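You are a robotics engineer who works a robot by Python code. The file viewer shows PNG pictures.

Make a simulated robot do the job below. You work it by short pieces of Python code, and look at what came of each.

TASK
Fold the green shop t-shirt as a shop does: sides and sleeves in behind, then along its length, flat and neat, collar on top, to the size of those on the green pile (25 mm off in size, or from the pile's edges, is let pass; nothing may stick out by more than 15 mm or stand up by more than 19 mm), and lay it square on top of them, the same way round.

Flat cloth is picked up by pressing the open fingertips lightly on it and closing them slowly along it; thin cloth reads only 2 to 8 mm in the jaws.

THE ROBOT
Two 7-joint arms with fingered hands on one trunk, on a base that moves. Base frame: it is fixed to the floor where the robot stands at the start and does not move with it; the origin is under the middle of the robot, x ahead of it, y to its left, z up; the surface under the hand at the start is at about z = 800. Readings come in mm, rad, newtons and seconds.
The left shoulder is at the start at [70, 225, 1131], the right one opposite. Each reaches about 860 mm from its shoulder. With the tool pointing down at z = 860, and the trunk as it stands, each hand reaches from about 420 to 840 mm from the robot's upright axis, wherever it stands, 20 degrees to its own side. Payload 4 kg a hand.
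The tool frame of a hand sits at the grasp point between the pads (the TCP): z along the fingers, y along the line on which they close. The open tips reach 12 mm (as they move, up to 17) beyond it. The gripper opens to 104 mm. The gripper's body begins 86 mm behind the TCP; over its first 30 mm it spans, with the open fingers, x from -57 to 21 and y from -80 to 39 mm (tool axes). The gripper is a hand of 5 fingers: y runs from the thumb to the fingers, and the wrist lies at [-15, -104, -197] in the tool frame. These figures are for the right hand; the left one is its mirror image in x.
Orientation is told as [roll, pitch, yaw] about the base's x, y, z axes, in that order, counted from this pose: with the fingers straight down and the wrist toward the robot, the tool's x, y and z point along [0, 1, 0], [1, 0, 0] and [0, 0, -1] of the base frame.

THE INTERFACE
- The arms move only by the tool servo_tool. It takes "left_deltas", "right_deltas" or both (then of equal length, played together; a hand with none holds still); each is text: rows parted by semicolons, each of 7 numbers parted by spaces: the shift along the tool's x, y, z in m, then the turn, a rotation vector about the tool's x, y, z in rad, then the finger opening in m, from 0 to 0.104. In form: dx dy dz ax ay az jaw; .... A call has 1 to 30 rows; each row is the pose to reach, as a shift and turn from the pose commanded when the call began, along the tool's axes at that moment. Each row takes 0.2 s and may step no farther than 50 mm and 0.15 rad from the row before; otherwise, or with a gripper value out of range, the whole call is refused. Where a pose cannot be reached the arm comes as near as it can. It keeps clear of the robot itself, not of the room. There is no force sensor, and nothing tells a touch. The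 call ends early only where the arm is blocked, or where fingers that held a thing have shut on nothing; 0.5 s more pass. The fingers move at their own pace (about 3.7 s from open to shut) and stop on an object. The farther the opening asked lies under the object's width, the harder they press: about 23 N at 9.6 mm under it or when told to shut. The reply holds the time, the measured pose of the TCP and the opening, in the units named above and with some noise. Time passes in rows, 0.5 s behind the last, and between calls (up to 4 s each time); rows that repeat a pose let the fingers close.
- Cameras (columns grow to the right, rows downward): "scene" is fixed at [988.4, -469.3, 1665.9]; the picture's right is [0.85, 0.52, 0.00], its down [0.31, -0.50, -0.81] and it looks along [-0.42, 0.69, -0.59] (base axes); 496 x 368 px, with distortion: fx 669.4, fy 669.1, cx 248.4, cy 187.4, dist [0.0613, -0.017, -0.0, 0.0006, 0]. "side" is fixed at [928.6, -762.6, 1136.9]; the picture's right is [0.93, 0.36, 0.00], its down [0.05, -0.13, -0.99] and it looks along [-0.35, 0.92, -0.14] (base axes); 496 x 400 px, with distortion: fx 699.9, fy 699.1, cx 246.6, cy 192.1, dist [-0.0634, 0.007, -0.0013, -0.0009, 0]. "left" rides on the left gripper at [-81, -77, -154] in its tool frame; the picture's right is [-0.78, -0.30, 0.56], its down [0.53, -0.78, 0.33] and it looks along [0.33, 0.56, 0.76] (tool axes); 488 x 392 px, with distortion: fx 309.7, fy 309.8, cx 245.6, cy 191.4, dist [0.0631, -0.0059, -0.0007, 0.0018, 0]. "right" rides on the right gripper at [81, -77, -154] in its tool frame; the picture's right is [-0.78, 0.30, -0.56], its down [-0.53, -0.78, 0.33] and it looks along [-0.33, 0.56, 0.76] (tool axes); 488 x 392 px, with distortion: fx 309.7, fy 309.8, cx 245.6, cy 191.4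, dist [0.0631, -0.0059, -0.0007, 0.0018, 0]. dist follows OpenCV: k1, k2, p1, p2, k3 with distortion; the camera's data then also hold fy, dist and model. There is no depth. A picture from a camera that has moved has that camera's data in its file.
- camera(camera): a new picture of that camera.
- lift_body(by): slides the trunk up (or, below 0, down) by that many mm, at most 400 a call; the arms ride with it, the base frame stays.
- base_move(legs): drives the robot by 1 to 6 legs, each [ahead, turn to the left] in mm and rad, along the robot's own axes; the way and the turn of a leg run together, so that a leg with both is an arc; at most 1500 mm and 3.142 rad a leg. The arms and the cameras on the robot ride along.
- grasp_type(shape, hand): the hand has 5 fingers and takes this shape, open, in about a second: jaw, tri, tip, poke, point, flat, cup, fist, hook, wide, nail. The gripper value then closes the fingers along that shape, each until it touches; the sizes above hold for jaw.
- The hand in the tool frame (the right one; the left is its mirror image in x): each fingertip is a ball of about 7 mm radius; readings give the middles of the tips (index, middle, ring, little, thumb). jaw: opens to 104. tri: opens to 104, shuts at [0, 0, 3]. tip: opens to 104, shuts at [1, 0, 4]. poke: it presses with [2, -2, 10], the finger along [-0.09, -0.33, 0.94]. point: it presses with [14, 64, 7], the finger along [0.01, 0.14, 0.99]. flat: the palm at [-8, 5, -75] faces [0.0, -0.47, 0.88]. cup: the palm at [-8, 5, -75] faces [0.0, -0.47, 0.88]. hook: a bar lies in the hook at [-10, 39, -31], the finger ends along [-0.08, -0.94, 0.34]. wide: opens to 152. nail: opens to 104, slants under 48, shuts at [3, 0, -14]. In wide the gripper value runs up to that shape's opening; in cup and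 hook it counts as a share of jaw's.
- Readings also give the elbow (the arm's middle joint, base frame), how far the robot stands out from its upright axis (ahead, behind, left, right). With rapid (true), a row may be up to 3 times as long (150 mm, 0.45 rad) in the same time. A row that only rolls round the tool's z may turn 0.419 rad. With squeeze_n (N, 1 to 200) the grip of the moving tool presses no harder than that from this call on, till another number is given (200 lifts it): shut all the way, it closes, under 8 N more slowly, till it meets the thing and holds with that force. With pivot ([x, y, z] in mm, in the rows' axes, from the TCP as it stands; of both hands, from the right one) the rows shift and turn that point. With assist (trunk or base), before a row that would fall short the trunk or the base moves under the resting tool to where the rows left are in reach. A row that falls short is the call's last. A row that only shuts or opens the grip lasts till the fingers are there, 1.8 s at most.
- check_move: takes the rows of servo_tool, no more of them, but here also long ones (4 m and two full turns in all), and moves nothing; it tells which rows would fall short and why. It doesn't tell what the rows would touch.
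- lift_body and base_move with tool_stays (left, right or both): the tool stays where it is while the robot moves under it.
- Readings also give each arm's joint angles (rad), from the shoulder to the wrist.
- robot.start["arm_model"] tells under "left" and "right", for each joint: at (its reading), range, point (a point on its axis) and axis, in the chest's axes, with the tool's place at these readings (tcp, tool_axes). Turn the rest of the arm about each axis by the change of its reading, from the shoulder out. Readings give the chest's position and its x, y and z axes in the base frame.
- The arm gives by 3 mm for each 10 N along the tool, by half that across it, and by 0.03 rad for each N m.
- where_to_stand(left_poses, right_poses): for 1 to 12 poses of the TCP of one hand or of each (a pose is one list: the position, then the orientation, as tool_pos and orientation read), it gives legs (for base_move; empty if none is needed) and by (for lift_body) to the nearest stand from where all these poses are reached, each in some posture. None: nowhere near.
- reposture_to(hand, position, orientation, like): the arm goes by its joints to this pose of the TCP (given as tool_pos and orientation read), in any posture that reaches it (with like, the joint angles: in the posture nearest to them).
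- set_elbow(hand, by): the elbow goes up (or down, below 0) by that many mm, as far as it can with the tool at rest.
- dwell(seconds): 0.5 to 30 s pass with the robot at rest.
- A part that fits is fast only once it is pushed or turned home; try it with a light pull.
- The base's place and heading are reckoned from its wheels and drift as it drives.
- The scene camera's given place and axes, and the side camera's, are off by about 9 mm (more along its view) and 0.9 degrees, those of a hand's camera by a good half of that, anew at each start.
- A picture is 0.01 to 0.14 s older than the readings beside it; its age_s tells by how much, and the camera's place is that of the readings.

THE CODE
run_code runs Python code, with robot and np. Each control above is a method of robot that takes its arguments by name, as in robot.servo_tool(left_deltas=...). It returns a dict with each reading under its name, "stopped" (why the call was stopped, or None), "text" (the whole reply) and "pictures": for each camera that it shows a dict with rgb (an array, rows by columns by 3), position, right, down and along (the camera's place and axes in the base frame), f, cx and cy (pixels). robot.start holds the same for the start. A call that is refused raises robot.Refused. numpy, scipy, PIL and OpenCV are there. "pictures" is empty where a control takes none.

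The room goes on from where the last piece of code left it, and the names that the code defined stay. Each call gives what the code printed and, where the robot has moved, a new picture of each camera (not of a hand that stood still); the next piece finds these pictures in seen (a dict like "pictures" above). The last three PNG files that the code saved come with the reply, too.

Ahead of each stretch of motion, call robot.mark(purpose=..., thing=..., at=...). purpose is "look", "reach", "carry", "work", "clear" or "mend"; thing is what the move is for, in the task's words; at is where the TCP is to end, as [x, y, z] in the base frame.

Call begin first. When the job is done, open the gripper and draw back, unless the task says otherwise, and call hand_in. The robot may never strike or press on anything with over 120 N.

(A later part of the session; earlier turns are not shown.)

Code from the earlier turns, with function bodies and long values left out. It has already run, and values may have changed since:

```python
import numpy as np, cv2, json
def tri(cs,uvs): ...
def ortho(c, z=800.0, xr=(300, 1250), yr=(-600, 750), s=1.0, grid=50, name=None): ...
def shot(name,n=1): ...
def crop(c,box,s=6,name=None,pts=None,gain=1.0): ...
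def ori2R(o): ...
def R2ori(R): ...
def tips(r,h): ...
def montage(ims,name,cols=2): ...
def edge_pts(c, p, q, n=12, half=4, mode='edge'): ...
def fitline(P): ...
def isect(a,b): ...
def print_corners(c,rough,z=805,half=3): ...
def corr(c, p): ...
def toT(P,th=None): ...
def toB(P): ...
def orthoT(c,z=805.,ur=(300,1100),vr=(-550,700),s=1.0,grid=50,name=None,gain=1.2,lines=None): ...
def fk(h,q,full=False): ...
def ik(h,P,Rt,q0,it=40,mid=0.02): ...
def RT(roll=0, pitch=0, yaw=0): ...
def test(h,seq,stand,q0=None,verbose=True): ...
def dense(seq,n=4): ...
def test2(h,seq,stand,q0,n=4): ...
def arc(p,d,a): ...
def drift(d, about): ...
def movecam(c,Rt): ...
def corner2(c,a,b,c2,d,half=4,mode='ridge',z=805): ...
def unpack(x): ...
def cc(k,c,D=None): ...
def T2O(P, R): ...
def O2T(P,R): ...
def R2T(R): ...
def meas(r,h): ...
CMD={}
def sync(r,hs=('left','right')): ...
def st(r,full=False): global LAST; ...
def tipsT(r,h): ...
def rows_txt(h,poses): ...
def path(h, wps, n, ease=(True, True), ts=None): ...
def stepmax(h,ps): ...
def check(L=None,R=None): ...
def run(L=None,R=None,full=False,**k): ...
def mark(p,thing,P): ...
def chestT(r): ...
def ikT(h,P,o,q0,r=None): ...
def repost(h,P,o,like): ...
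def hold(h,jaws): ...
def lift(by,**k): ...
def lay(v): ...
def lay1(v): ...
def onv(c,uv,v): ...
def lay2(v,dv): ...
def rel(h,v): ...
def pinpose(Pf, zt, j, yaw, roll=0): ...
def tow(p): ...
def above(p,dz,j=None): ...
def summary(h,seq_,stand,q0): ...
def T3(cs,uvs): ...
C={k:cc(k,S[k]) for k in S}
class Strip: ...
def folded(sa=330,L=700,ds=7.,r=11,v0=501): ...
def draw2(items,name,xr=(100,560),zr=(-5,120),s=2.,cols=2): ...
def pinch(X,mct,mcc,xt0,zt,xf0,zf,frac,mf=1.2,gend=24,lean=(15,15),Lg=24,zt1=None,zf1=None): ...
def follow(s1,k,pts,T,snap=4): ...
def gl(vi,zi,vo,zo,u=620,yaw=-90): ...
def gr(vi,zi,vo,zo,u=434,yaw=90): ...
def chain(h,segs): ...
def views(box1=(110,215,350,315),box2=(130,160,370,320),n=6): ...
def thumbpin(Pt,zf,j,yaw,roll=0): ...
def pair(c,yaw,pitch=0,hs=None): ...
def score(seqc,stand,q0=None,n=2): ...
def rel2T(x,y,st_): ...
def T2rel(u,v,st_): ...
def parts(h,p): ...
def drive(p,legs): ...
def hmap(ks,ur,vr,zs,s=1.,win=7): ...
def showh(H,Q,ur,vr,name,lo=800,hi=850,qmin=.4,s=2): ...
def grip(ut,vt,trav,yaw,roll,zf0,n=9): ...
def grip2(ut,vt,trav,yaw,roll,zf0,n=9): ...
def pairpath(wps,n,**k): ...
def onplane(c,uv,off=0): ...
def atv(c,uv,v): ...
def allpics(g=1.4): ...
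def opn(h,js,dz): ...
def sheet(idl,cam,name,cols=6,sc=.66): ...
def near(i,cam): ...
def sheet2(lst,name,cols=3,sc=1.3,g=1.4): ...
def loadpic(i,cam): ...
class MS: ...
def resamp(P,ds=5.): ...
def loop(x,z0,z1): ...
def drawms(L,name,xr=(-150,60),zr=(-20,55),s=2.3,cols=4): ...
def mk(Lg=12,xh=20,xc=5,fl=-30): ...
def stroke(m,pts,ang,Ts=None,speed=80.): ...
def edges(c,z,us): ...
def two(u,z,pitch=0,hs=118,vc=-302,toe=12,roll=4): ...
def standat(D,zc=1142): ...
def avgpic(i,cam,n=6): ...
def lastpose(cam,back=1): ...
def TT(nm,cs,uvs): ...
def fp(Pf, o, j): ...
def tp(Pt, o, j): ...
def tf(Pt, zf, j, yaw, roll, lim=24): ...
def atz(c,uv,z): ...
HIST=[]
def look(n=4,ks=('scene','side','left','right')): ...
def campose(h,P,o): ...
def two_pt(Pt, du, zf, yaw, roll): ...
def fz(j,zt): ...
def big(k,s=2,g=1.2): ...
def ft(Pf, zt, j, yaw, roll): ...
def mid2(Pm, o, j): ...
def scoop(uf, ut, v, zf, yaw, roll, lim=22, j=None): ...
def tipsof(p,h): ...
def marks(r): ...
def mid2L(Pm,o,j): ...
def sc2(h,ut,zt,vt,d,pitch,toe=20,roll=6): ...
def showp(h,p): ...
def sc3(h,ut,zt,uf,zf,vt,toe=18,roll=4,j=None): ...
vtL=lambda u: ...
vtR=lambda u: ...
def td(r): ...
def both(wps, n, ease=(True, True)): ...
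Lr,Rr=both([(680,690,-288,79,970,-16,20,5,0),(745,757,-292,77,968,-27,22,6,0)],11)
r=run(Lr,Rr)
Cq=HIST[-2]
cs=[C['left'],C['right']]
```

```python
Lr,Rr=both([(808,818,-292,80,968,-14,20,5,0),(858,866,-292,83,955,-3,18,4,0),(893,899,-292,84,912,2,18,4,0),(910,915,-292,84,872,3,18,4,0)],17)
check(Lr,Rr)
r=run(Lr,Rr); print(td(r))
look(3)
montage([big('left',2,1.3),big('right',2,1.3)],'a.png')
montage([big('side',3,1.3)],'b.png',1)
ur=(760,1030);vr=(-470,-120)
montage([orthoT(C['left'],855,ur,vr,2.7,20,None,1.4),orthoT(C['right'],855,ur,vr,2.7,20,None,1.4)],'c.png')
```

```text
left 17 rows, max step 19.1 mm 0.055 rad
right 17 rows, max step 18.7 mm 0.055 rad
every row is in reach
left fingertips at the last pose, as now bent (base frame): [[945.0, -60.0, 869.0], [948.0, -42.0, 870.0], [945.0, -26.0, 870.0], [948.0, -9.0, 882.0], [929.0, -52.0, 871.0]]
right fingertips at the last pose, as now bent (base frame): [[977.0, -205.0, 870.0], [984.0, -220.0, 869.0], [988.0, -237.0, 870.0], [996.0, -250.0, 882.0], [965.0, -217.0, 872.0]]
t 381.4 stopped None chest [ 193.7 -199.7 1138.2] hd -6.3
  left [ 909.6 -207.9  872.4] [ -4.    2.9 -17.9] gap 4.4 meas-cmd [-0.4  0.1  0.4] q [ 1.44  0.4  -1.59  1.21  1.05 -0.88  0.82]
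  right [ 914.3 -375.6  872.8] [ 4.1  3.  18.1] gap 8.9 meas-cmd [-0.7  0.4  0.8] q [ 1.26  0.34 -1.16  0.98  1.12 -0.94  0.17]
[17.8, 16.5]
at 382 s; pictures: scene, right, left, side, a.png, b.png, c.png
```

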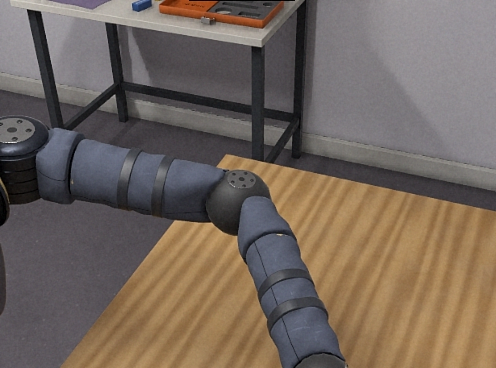

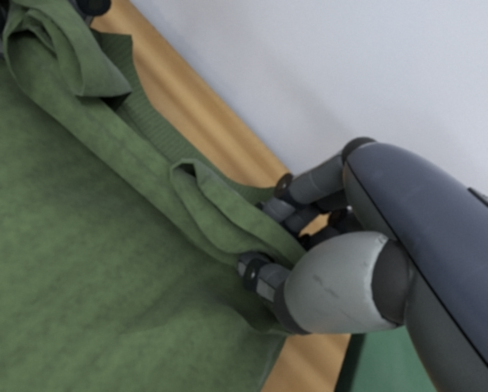

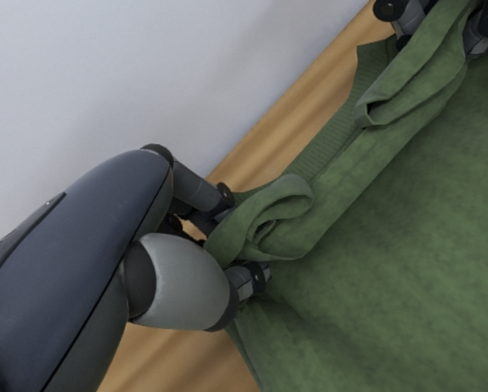

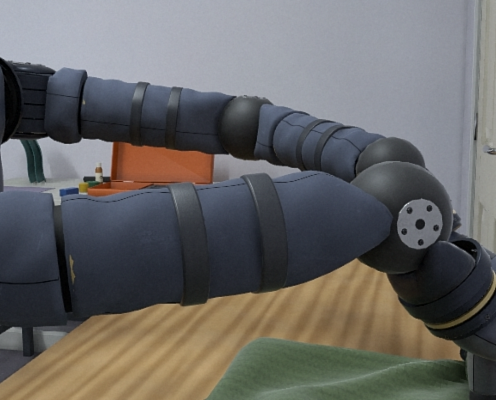

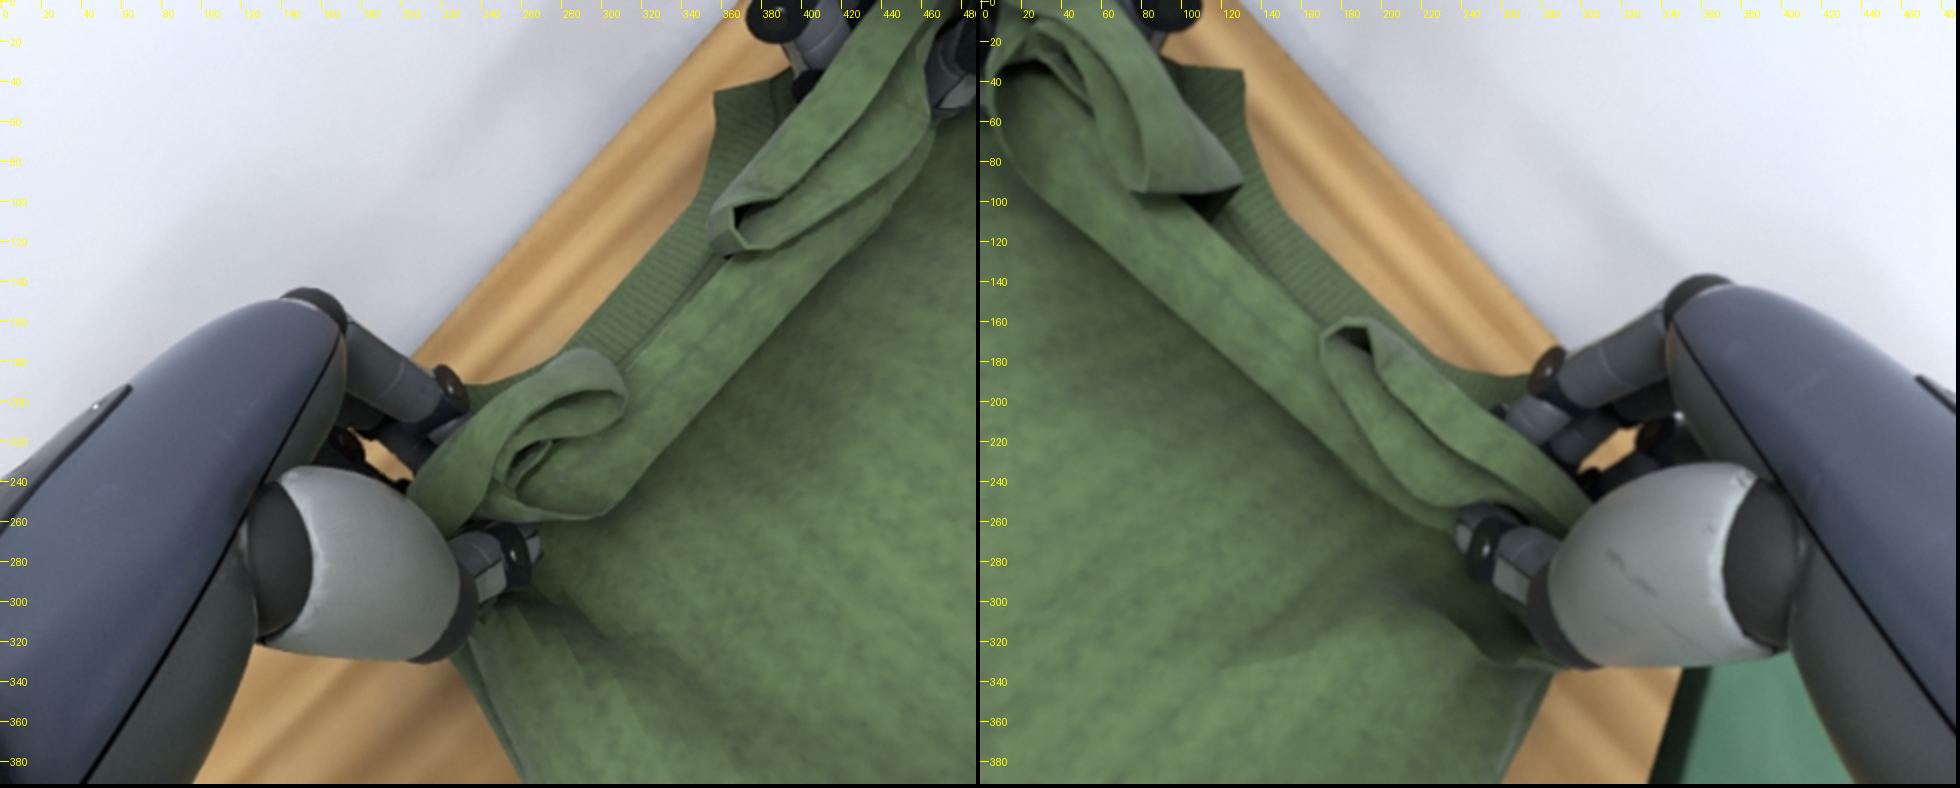

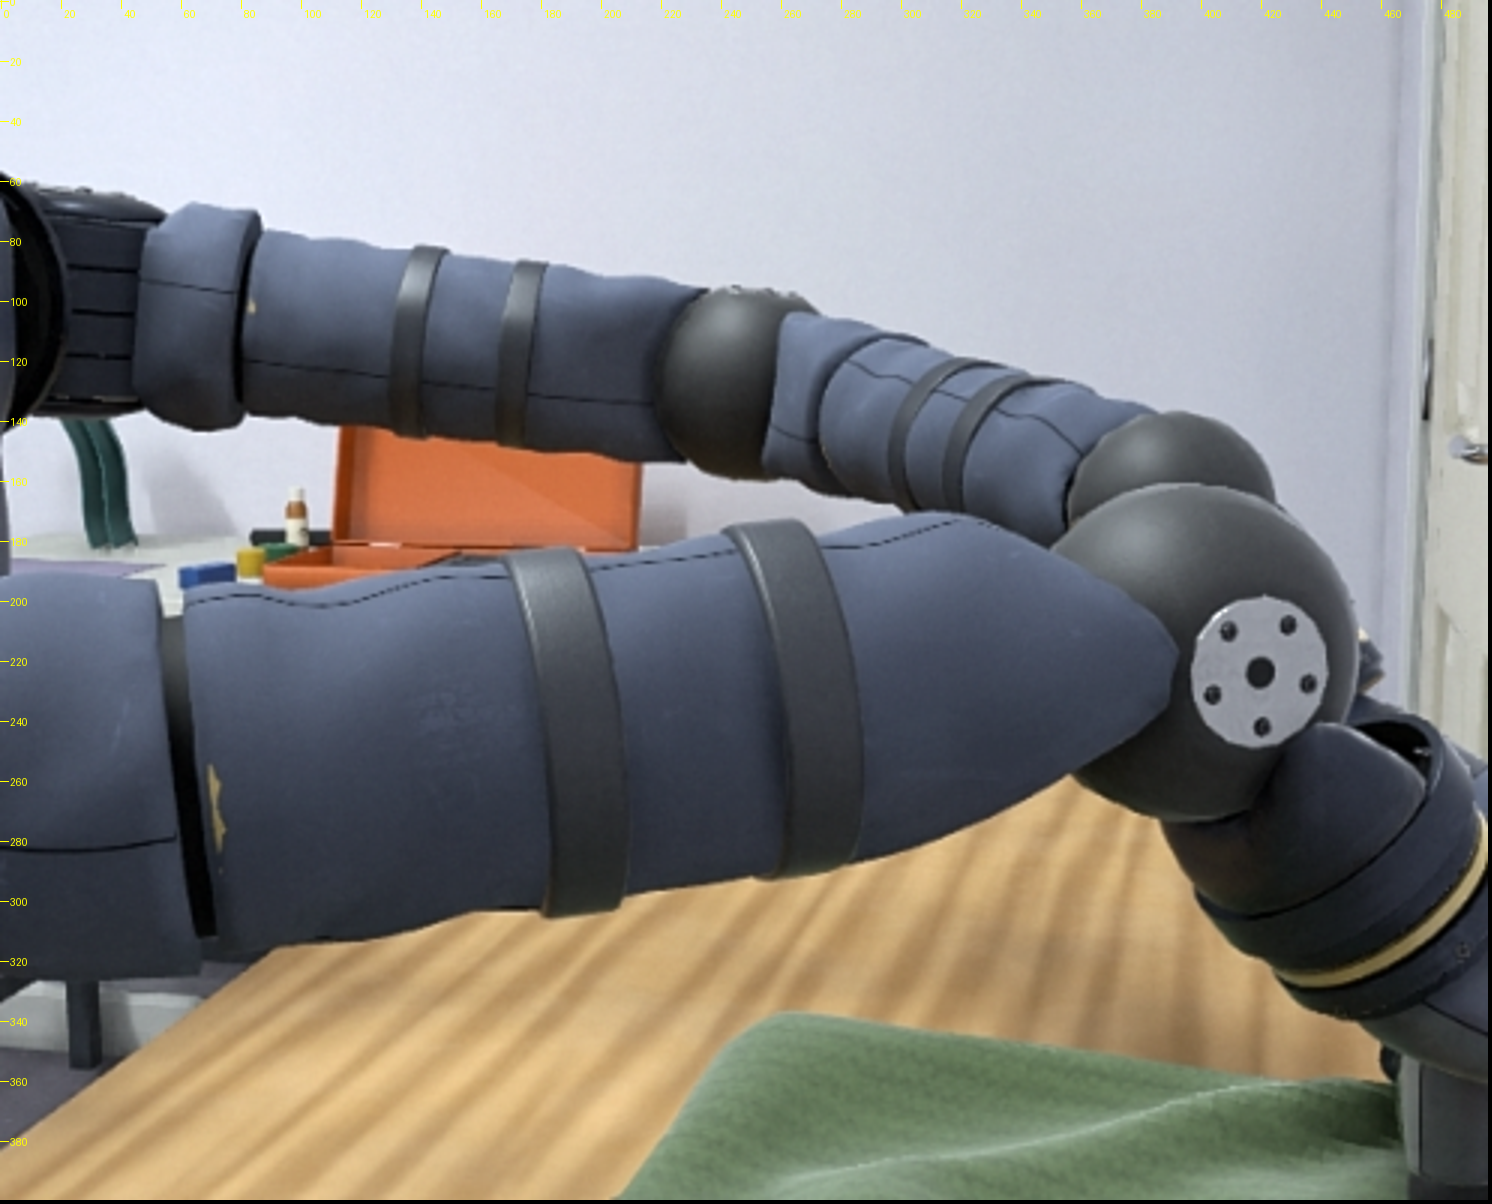

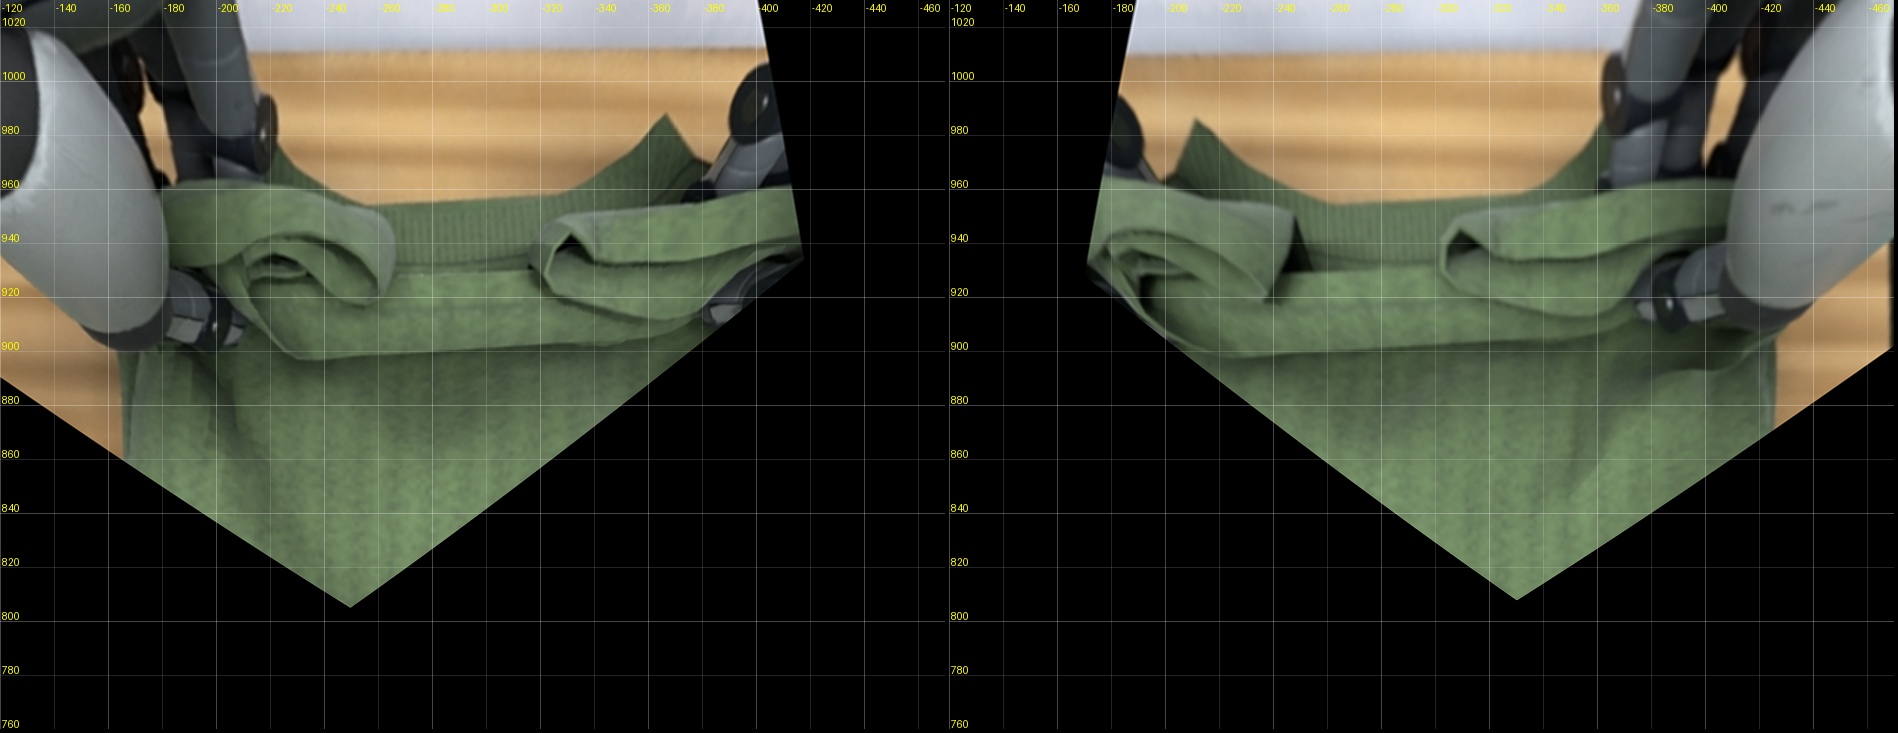

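```python
seqs={}
for h,s,Pt in(('left',-1,np.array([905.,-207.,861.])),('right',1,np.array([910.,-378.,861.]))):
    q=path(h,[above(tp(Pt,(4*s,4,18*s),0),0)],3)
    q+=[tp(Pt,(4*s,p,18*s),j) for j,p in((6,6),(12,10),(18,14),(24,17),(30,19),(35,20))]
    q+=[tp(Pt+[du,s*du*0.35,dz],(4*s,20,18*s),36) for du,dz in((5,0),(14,0),(24,0),(34,0.5),(42,4))]
    keep=CMD[h]; CMD[h]=list(q[-1])
    q+=path(h,[(q[-1][0]+[-2,-s*4,32],(4*s,17,17*s),40),((860,-295-s*94,975),(4*s,2,13*s),52),((735,-295-s*98,1035),(4*s,-10,10*s),60)],15)
    CMD[h]=keep; seqs[h]=q
check(seqs['left'],seqs['right'])
```

```text
left 29 rows, max step 28.2 mm 0.070 rad
right 29 rows, max step 29.1 mm 0.070 rad
every row is in reach
left fingertips at the last pose, as now bent (base frame): [[771.0, -76.0, 1029.0], [771.0, -59.0, 1030.0], [766.0, -43.0, 1032.0], [769.0, -26.0, 1043.0], [755.0, -71.0, 1035.0]]
right fingertips at the last pose, as now bent (base frame): [[802.0, -253.0, 1030.0], [808.0, -269.0, 1029.0], [810.0, -286.0, 1031.0], [818.0, -300.0, 1043.0], [789.0, -263.0, 1036.0]]
at 382 s; pictures: scene, side
```

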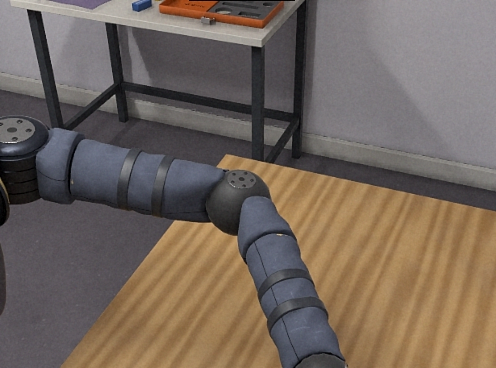

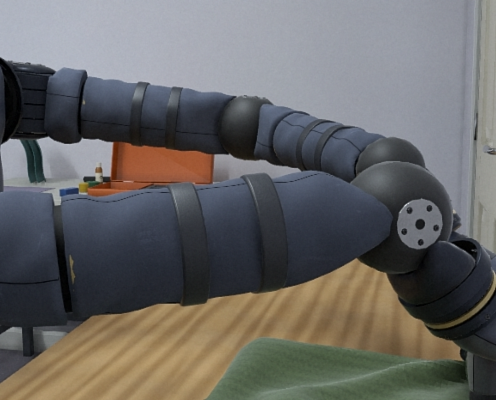

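```python
r=run(seqs['left'][:13],seqs['right'][:13])
look(3,('left','right'))
print(tipsT(r,'left')[[0,4]].round(),tipsT(r,'right')[[0,4]].round())
montage([big('left',2,1.3),big('right',2,1.3)],'a.png')
ur=(800,1030);vr=(-470,-120)
montage([orthoT(C['left'],853,ur,vr,2.7,20,None,1.4),orthoT(C['right'],853,ur,vr,2.7,20,None,1.4)],'c.png')
```

```text
t 384.6 stopped None chest [ 193.9 -199.8 1138.4] hd -6.3
  left [ 960.6 -225.6  873.5] [ -3.9  20.1 -17.9] gap 34.8 meas-cmd [-0.4  0.2  0.7] q [ 1.36  0.38 -1.58  1.15  0.64 -0.64  1.06]
  right [ 965.1 -359.6  873.6] [ 3.9 20.  18.1] gap 37.0 meas-cmd [-0.8 -0.5  0.8] q [ 1.2   0.3  -1.15  0.92  1.05 -0.58  0.14]
[[ 982. -239.  879.]
 [ 939. -218.  862.]] [[ 986. -346.  879.]
 [ 943. -367.  862.]]
at 385 s; pictures: scene, right, left, side, a.png, c.png
```

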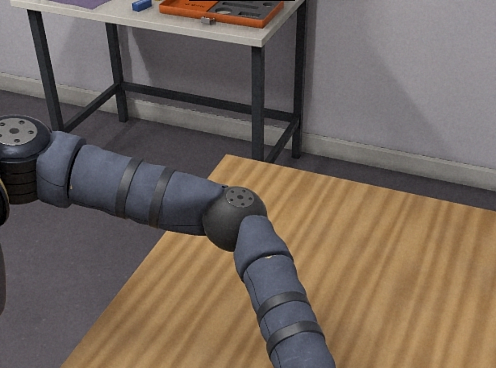

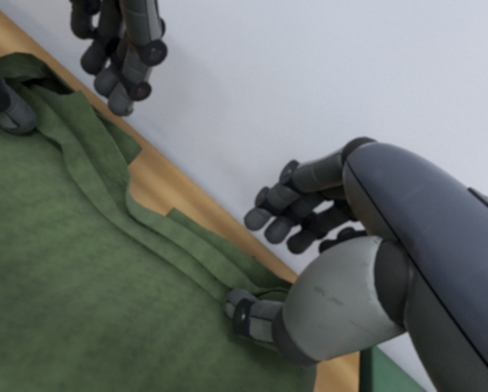

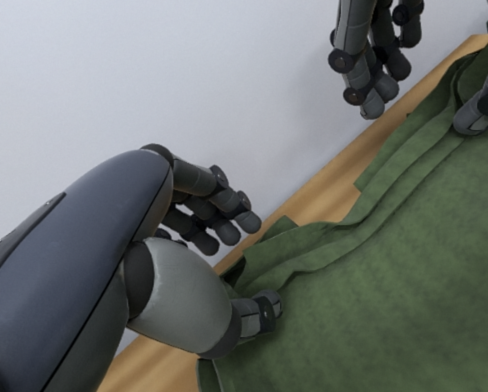

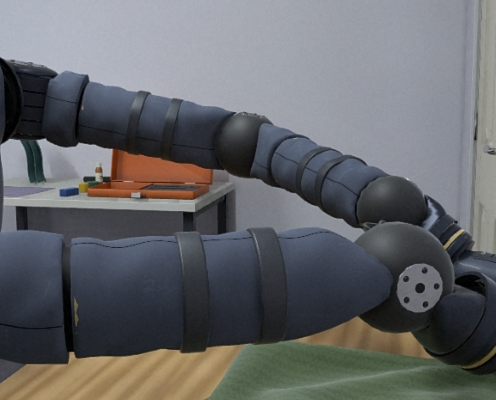

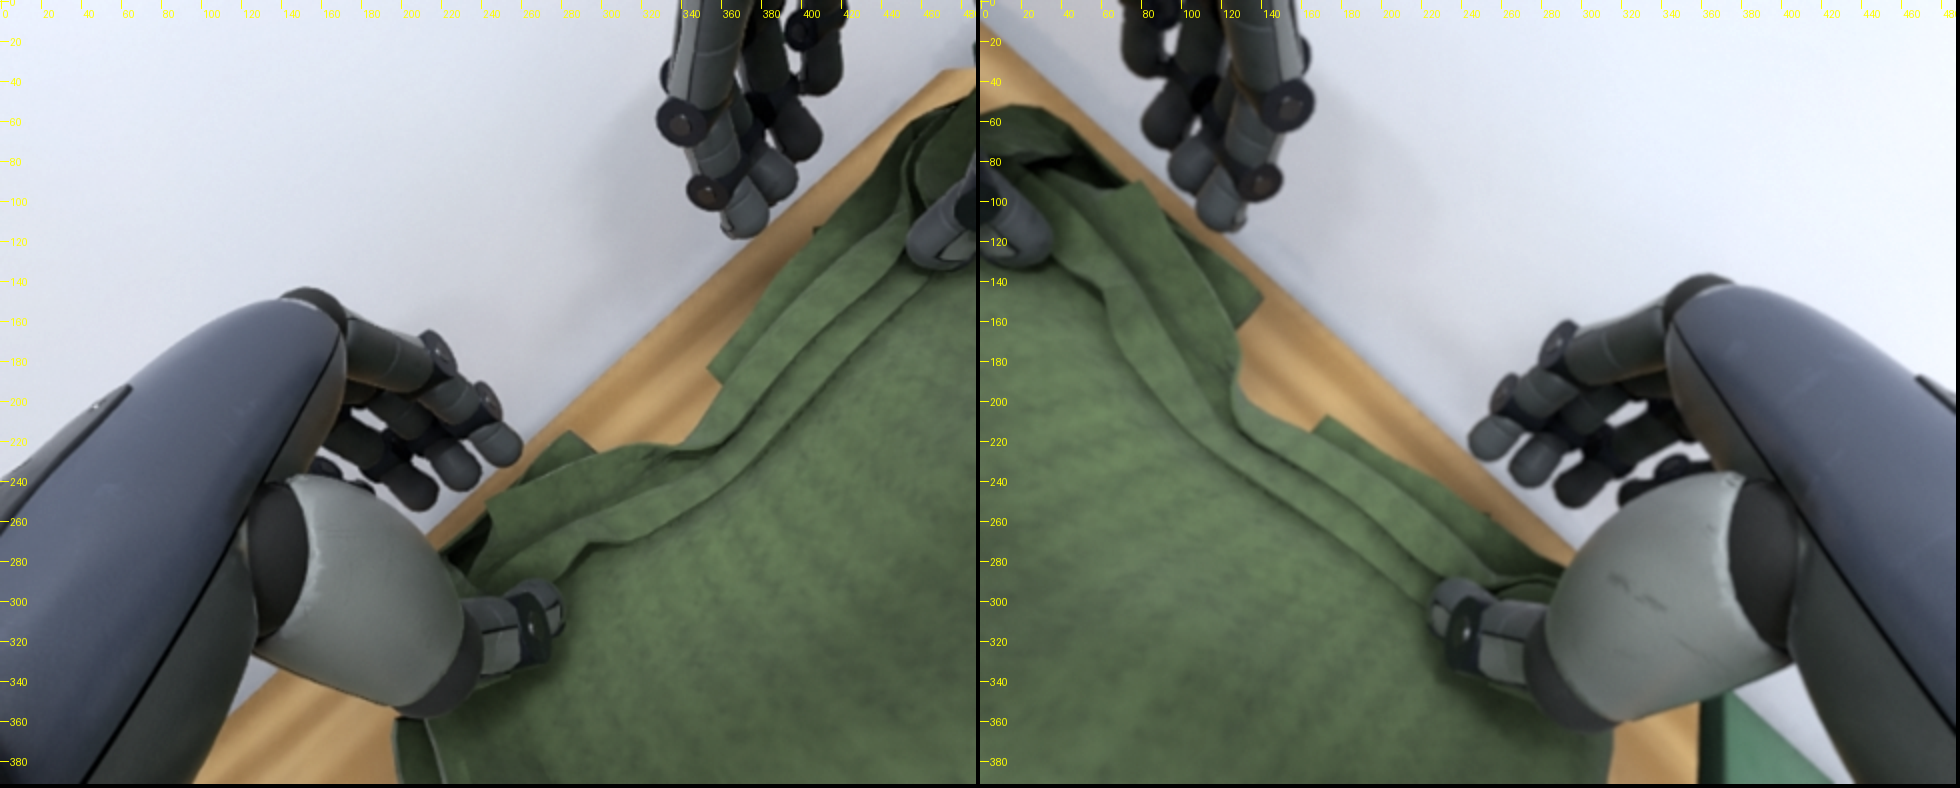

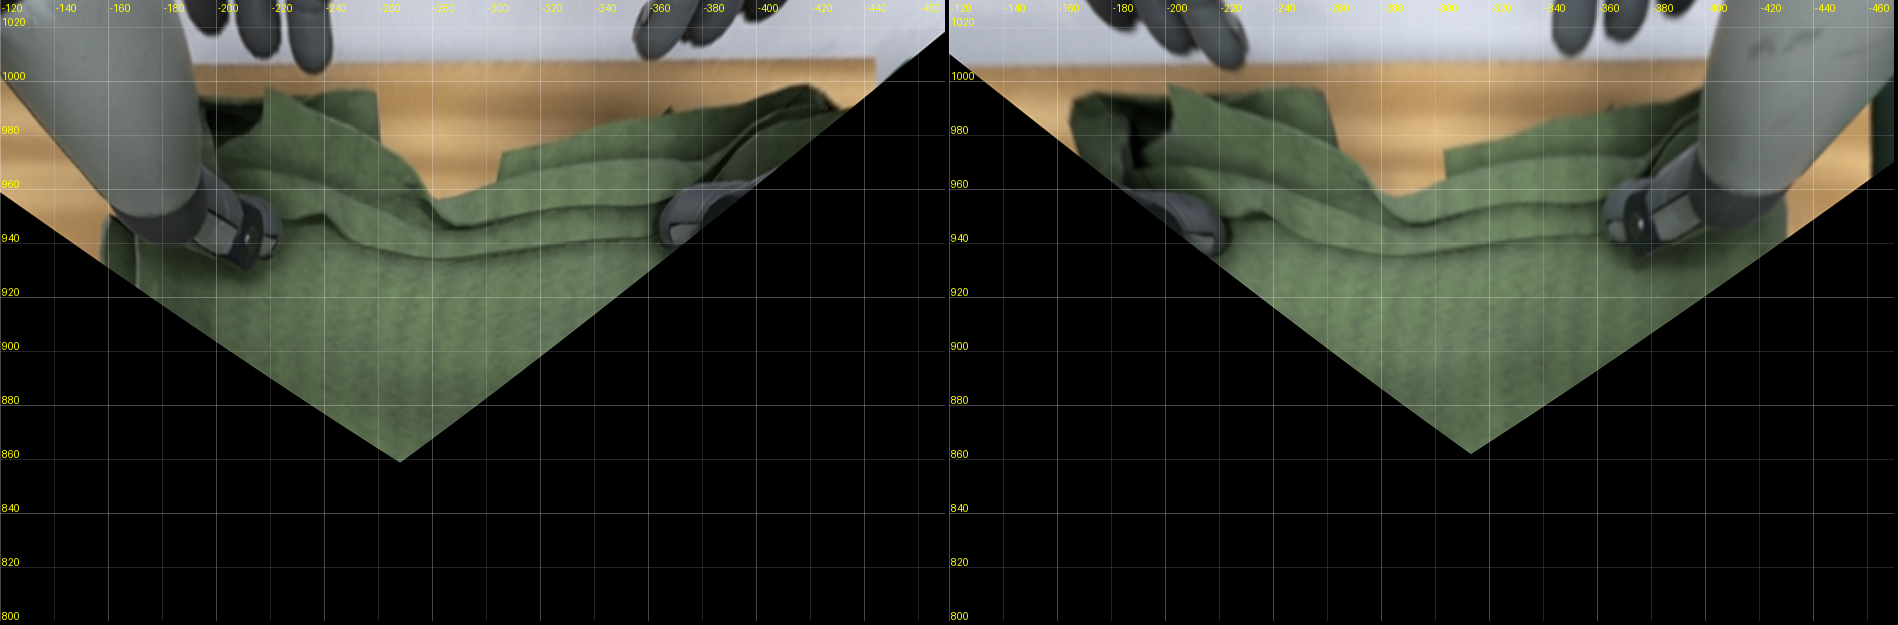

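```python
cs=[C['left'],C['right']]
TT('L flap corner',cs,[(284,215),(142,148)])
TT('R flap corner',cs,[(353,184),(173,207)])
TT('back panel peak',cs,[(243,249),(81,90)])
TT('front kink',cs,[(295,272),(62,143)])
TT('R neck?',cs,[(406,114),(254,255)])
montage([crop(C['left'],(190,190,370,340),5,gain=1.9),crop(C['right'],(0,40,180,240),5,gain=1.9)],'a.png')
montage([crop(C['left'],(330,40,488,240),5,gain=1.9),crop(C['right'],(140,190,320,350),5,gain=1.9)],'b.png')
ur=(880,1010);vr=(-400,-190)
H,Q=hmap(['left','right'],ur,vr,np.arange(835,890,1.),win=4)
showh(H,Q,ur,vr,'c.png',840,880,s=5)
```

```text
L flap corner [ 995.2 -258.6  853.9] [[-0.3, -0.4], [-0.4, 0.4]]
R flap corner [ 968.2 -304.   858.2] [[-0.5, -0.5], [-0.5, 0.5]]
back panel peak [ 965.6 -226.1  880.6] [[-0.4, -0.4], [-0.4, 0.4]]
front kink [ 944.8 -240.8  861. ] [[-1.6, -1.9], [-2.2, 1.7]]
R neck? [ 983.2 -362.5  859.9] [[-0.6, -0.6], [-0.6, 0.7]]
at 385 s; pictures: a.png, b.png, c.png
```

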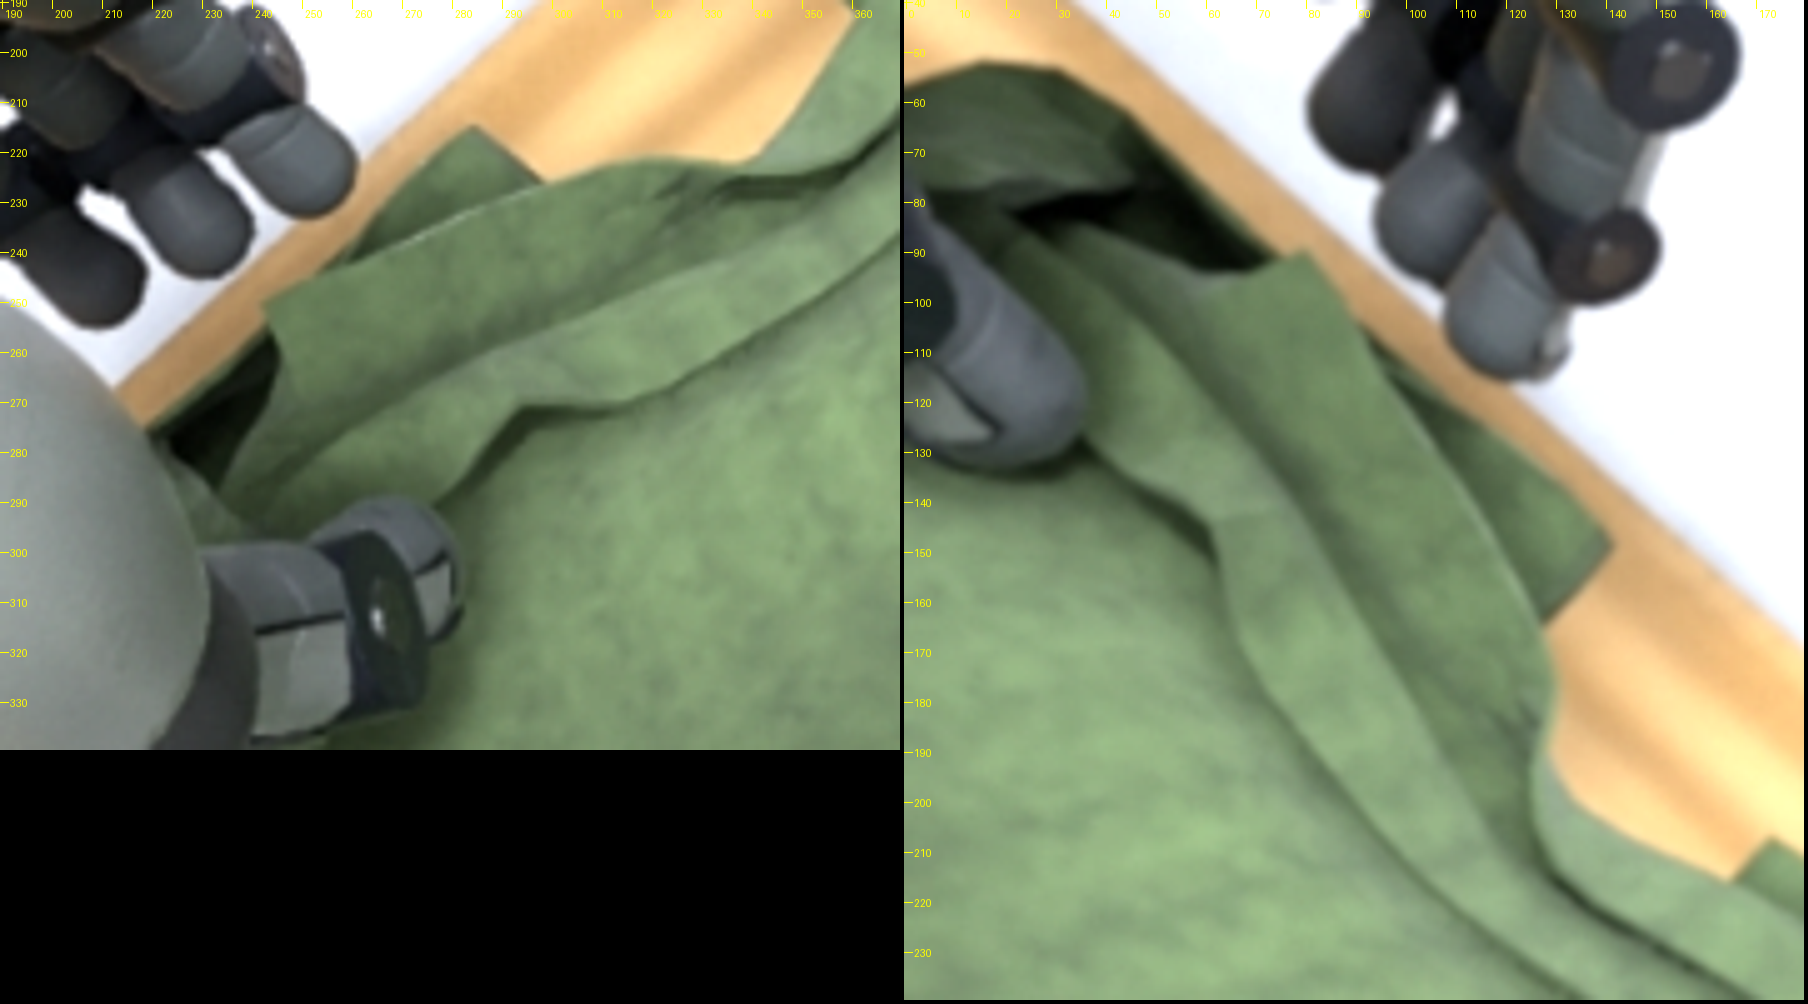

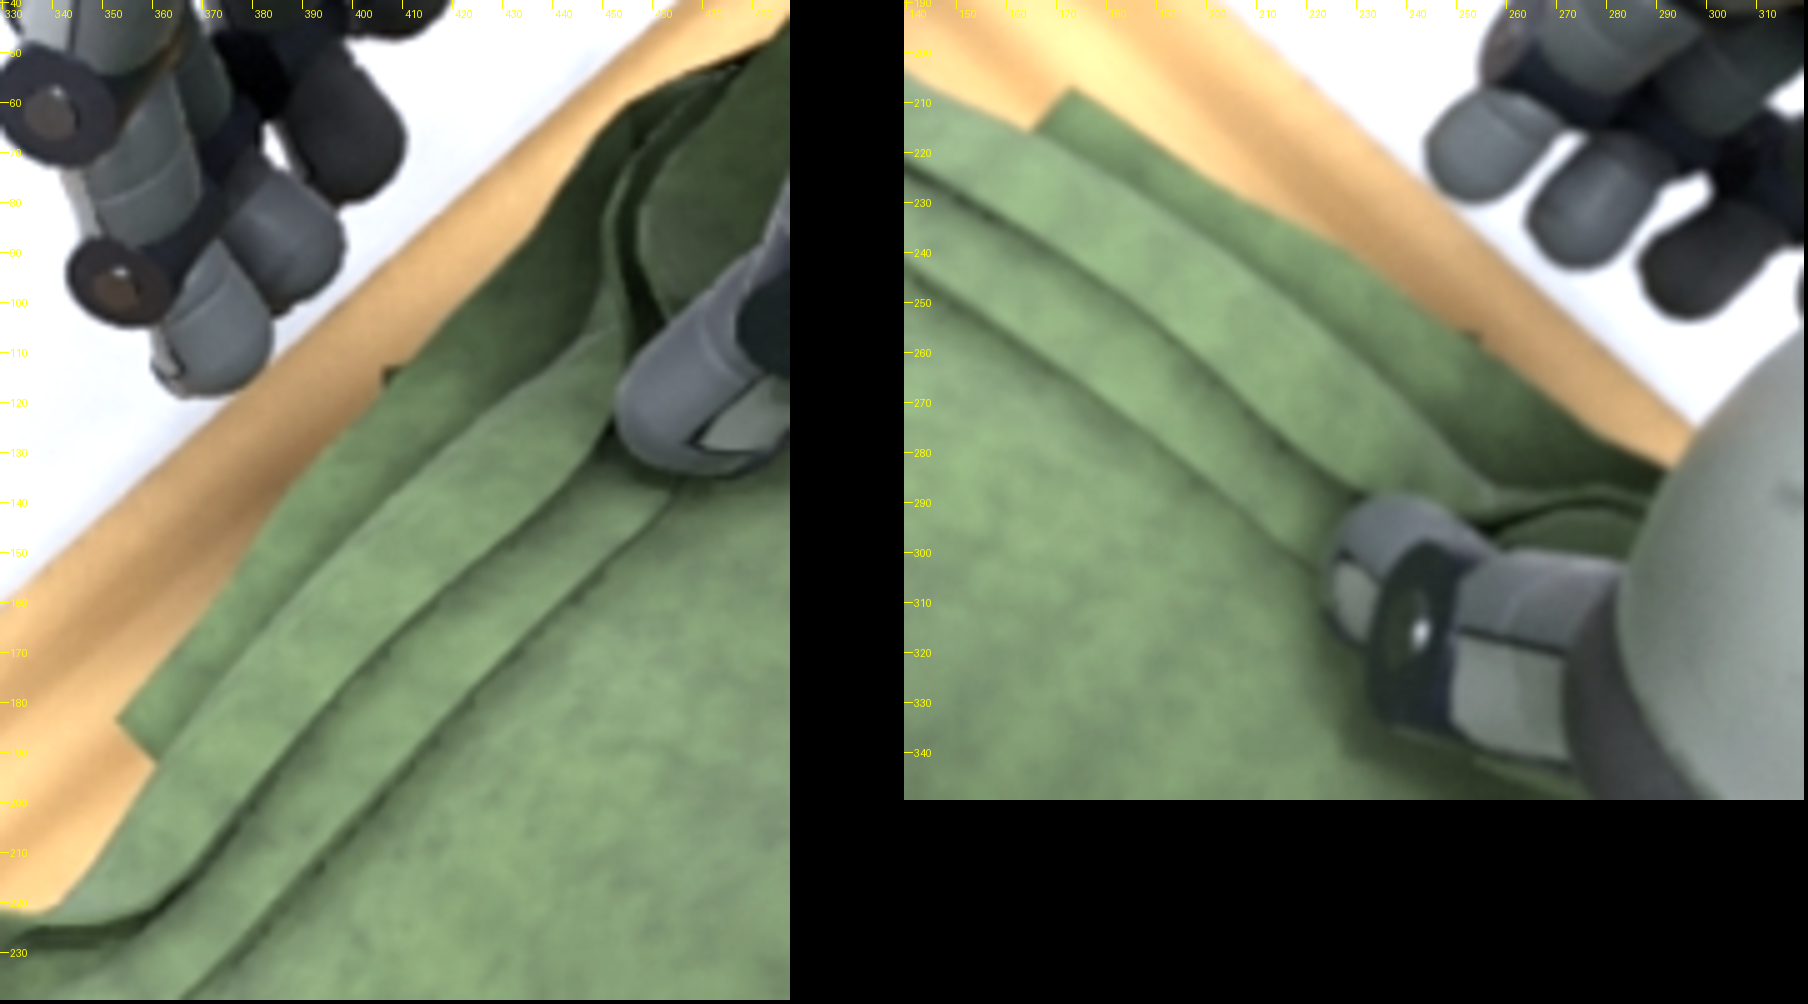

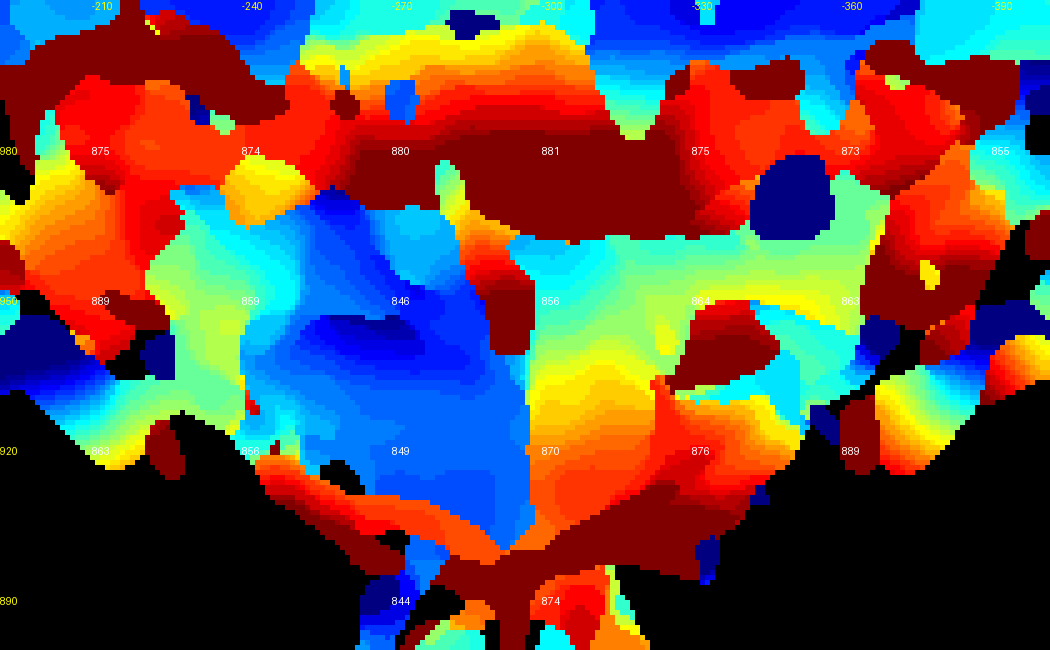

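```python
seqs={}
for h,s,Pt in(('left',-1,np.array([905.,-207.,861.])),('right',1,np.array([910.,-378.,861.]))):
    ends=(-6 if h=='left' else -2)
    q=[tp(Pt+[du,s*du*0.35,dz],(4*s,20,18*s),36) for du,dz in((30,0),(23,0),(15,0),(7,0),(ends/2+1,0),(ends,0))]
    seqs[h]=q
mark('mend','hem of the shirt',seqs['right'][-1][0])
r=run(seqs['left'],seqs['right'])
look(3,('left','right'))
print(tipsT(r,'left')[[0,4]].round(),tipsT(r,'right')[[0,4]].round())
montage([big('left',2,1.3),big('right',2,1.3)],'a.png')
ur=(800,1030);vr=(-470,-120)
montage([orthoT(C['left'],856,ur,vr,2.7,20,None,1.4),orthoT(C['right'],856,ur,vr,2.7,20,None,1.4)],'c.png')
```

```text
t 386.3 stopped None chest [ 193.9 -199.9 1138. ] hd -6.3
  left [ 920.2 -212.1  873.1] [ -4.   20.2 -17.8] gap 34.8 meas-cmd [-0.8 -0.3  0.8] q [ 1.34  0.49 -1.58  1.39  0.53 -0.74  1.18]
  right [ 929.6 -372.9  872.5] [ 3.8 20.  18.1] gap 37.0 meas-cmd [-0.3 -1.1  0.2] q [ 1.13  0.44 -1.14  1.16  0.93 -0.63  0.3 ]
[[ 942. -226.  879.]
 [ 899. -205.  861.]] [[ 951. -359.  878.]
 [ 908. -380.  861.]]
at 386 s; pictures: scene, right, left, side, a.png, c.png
```

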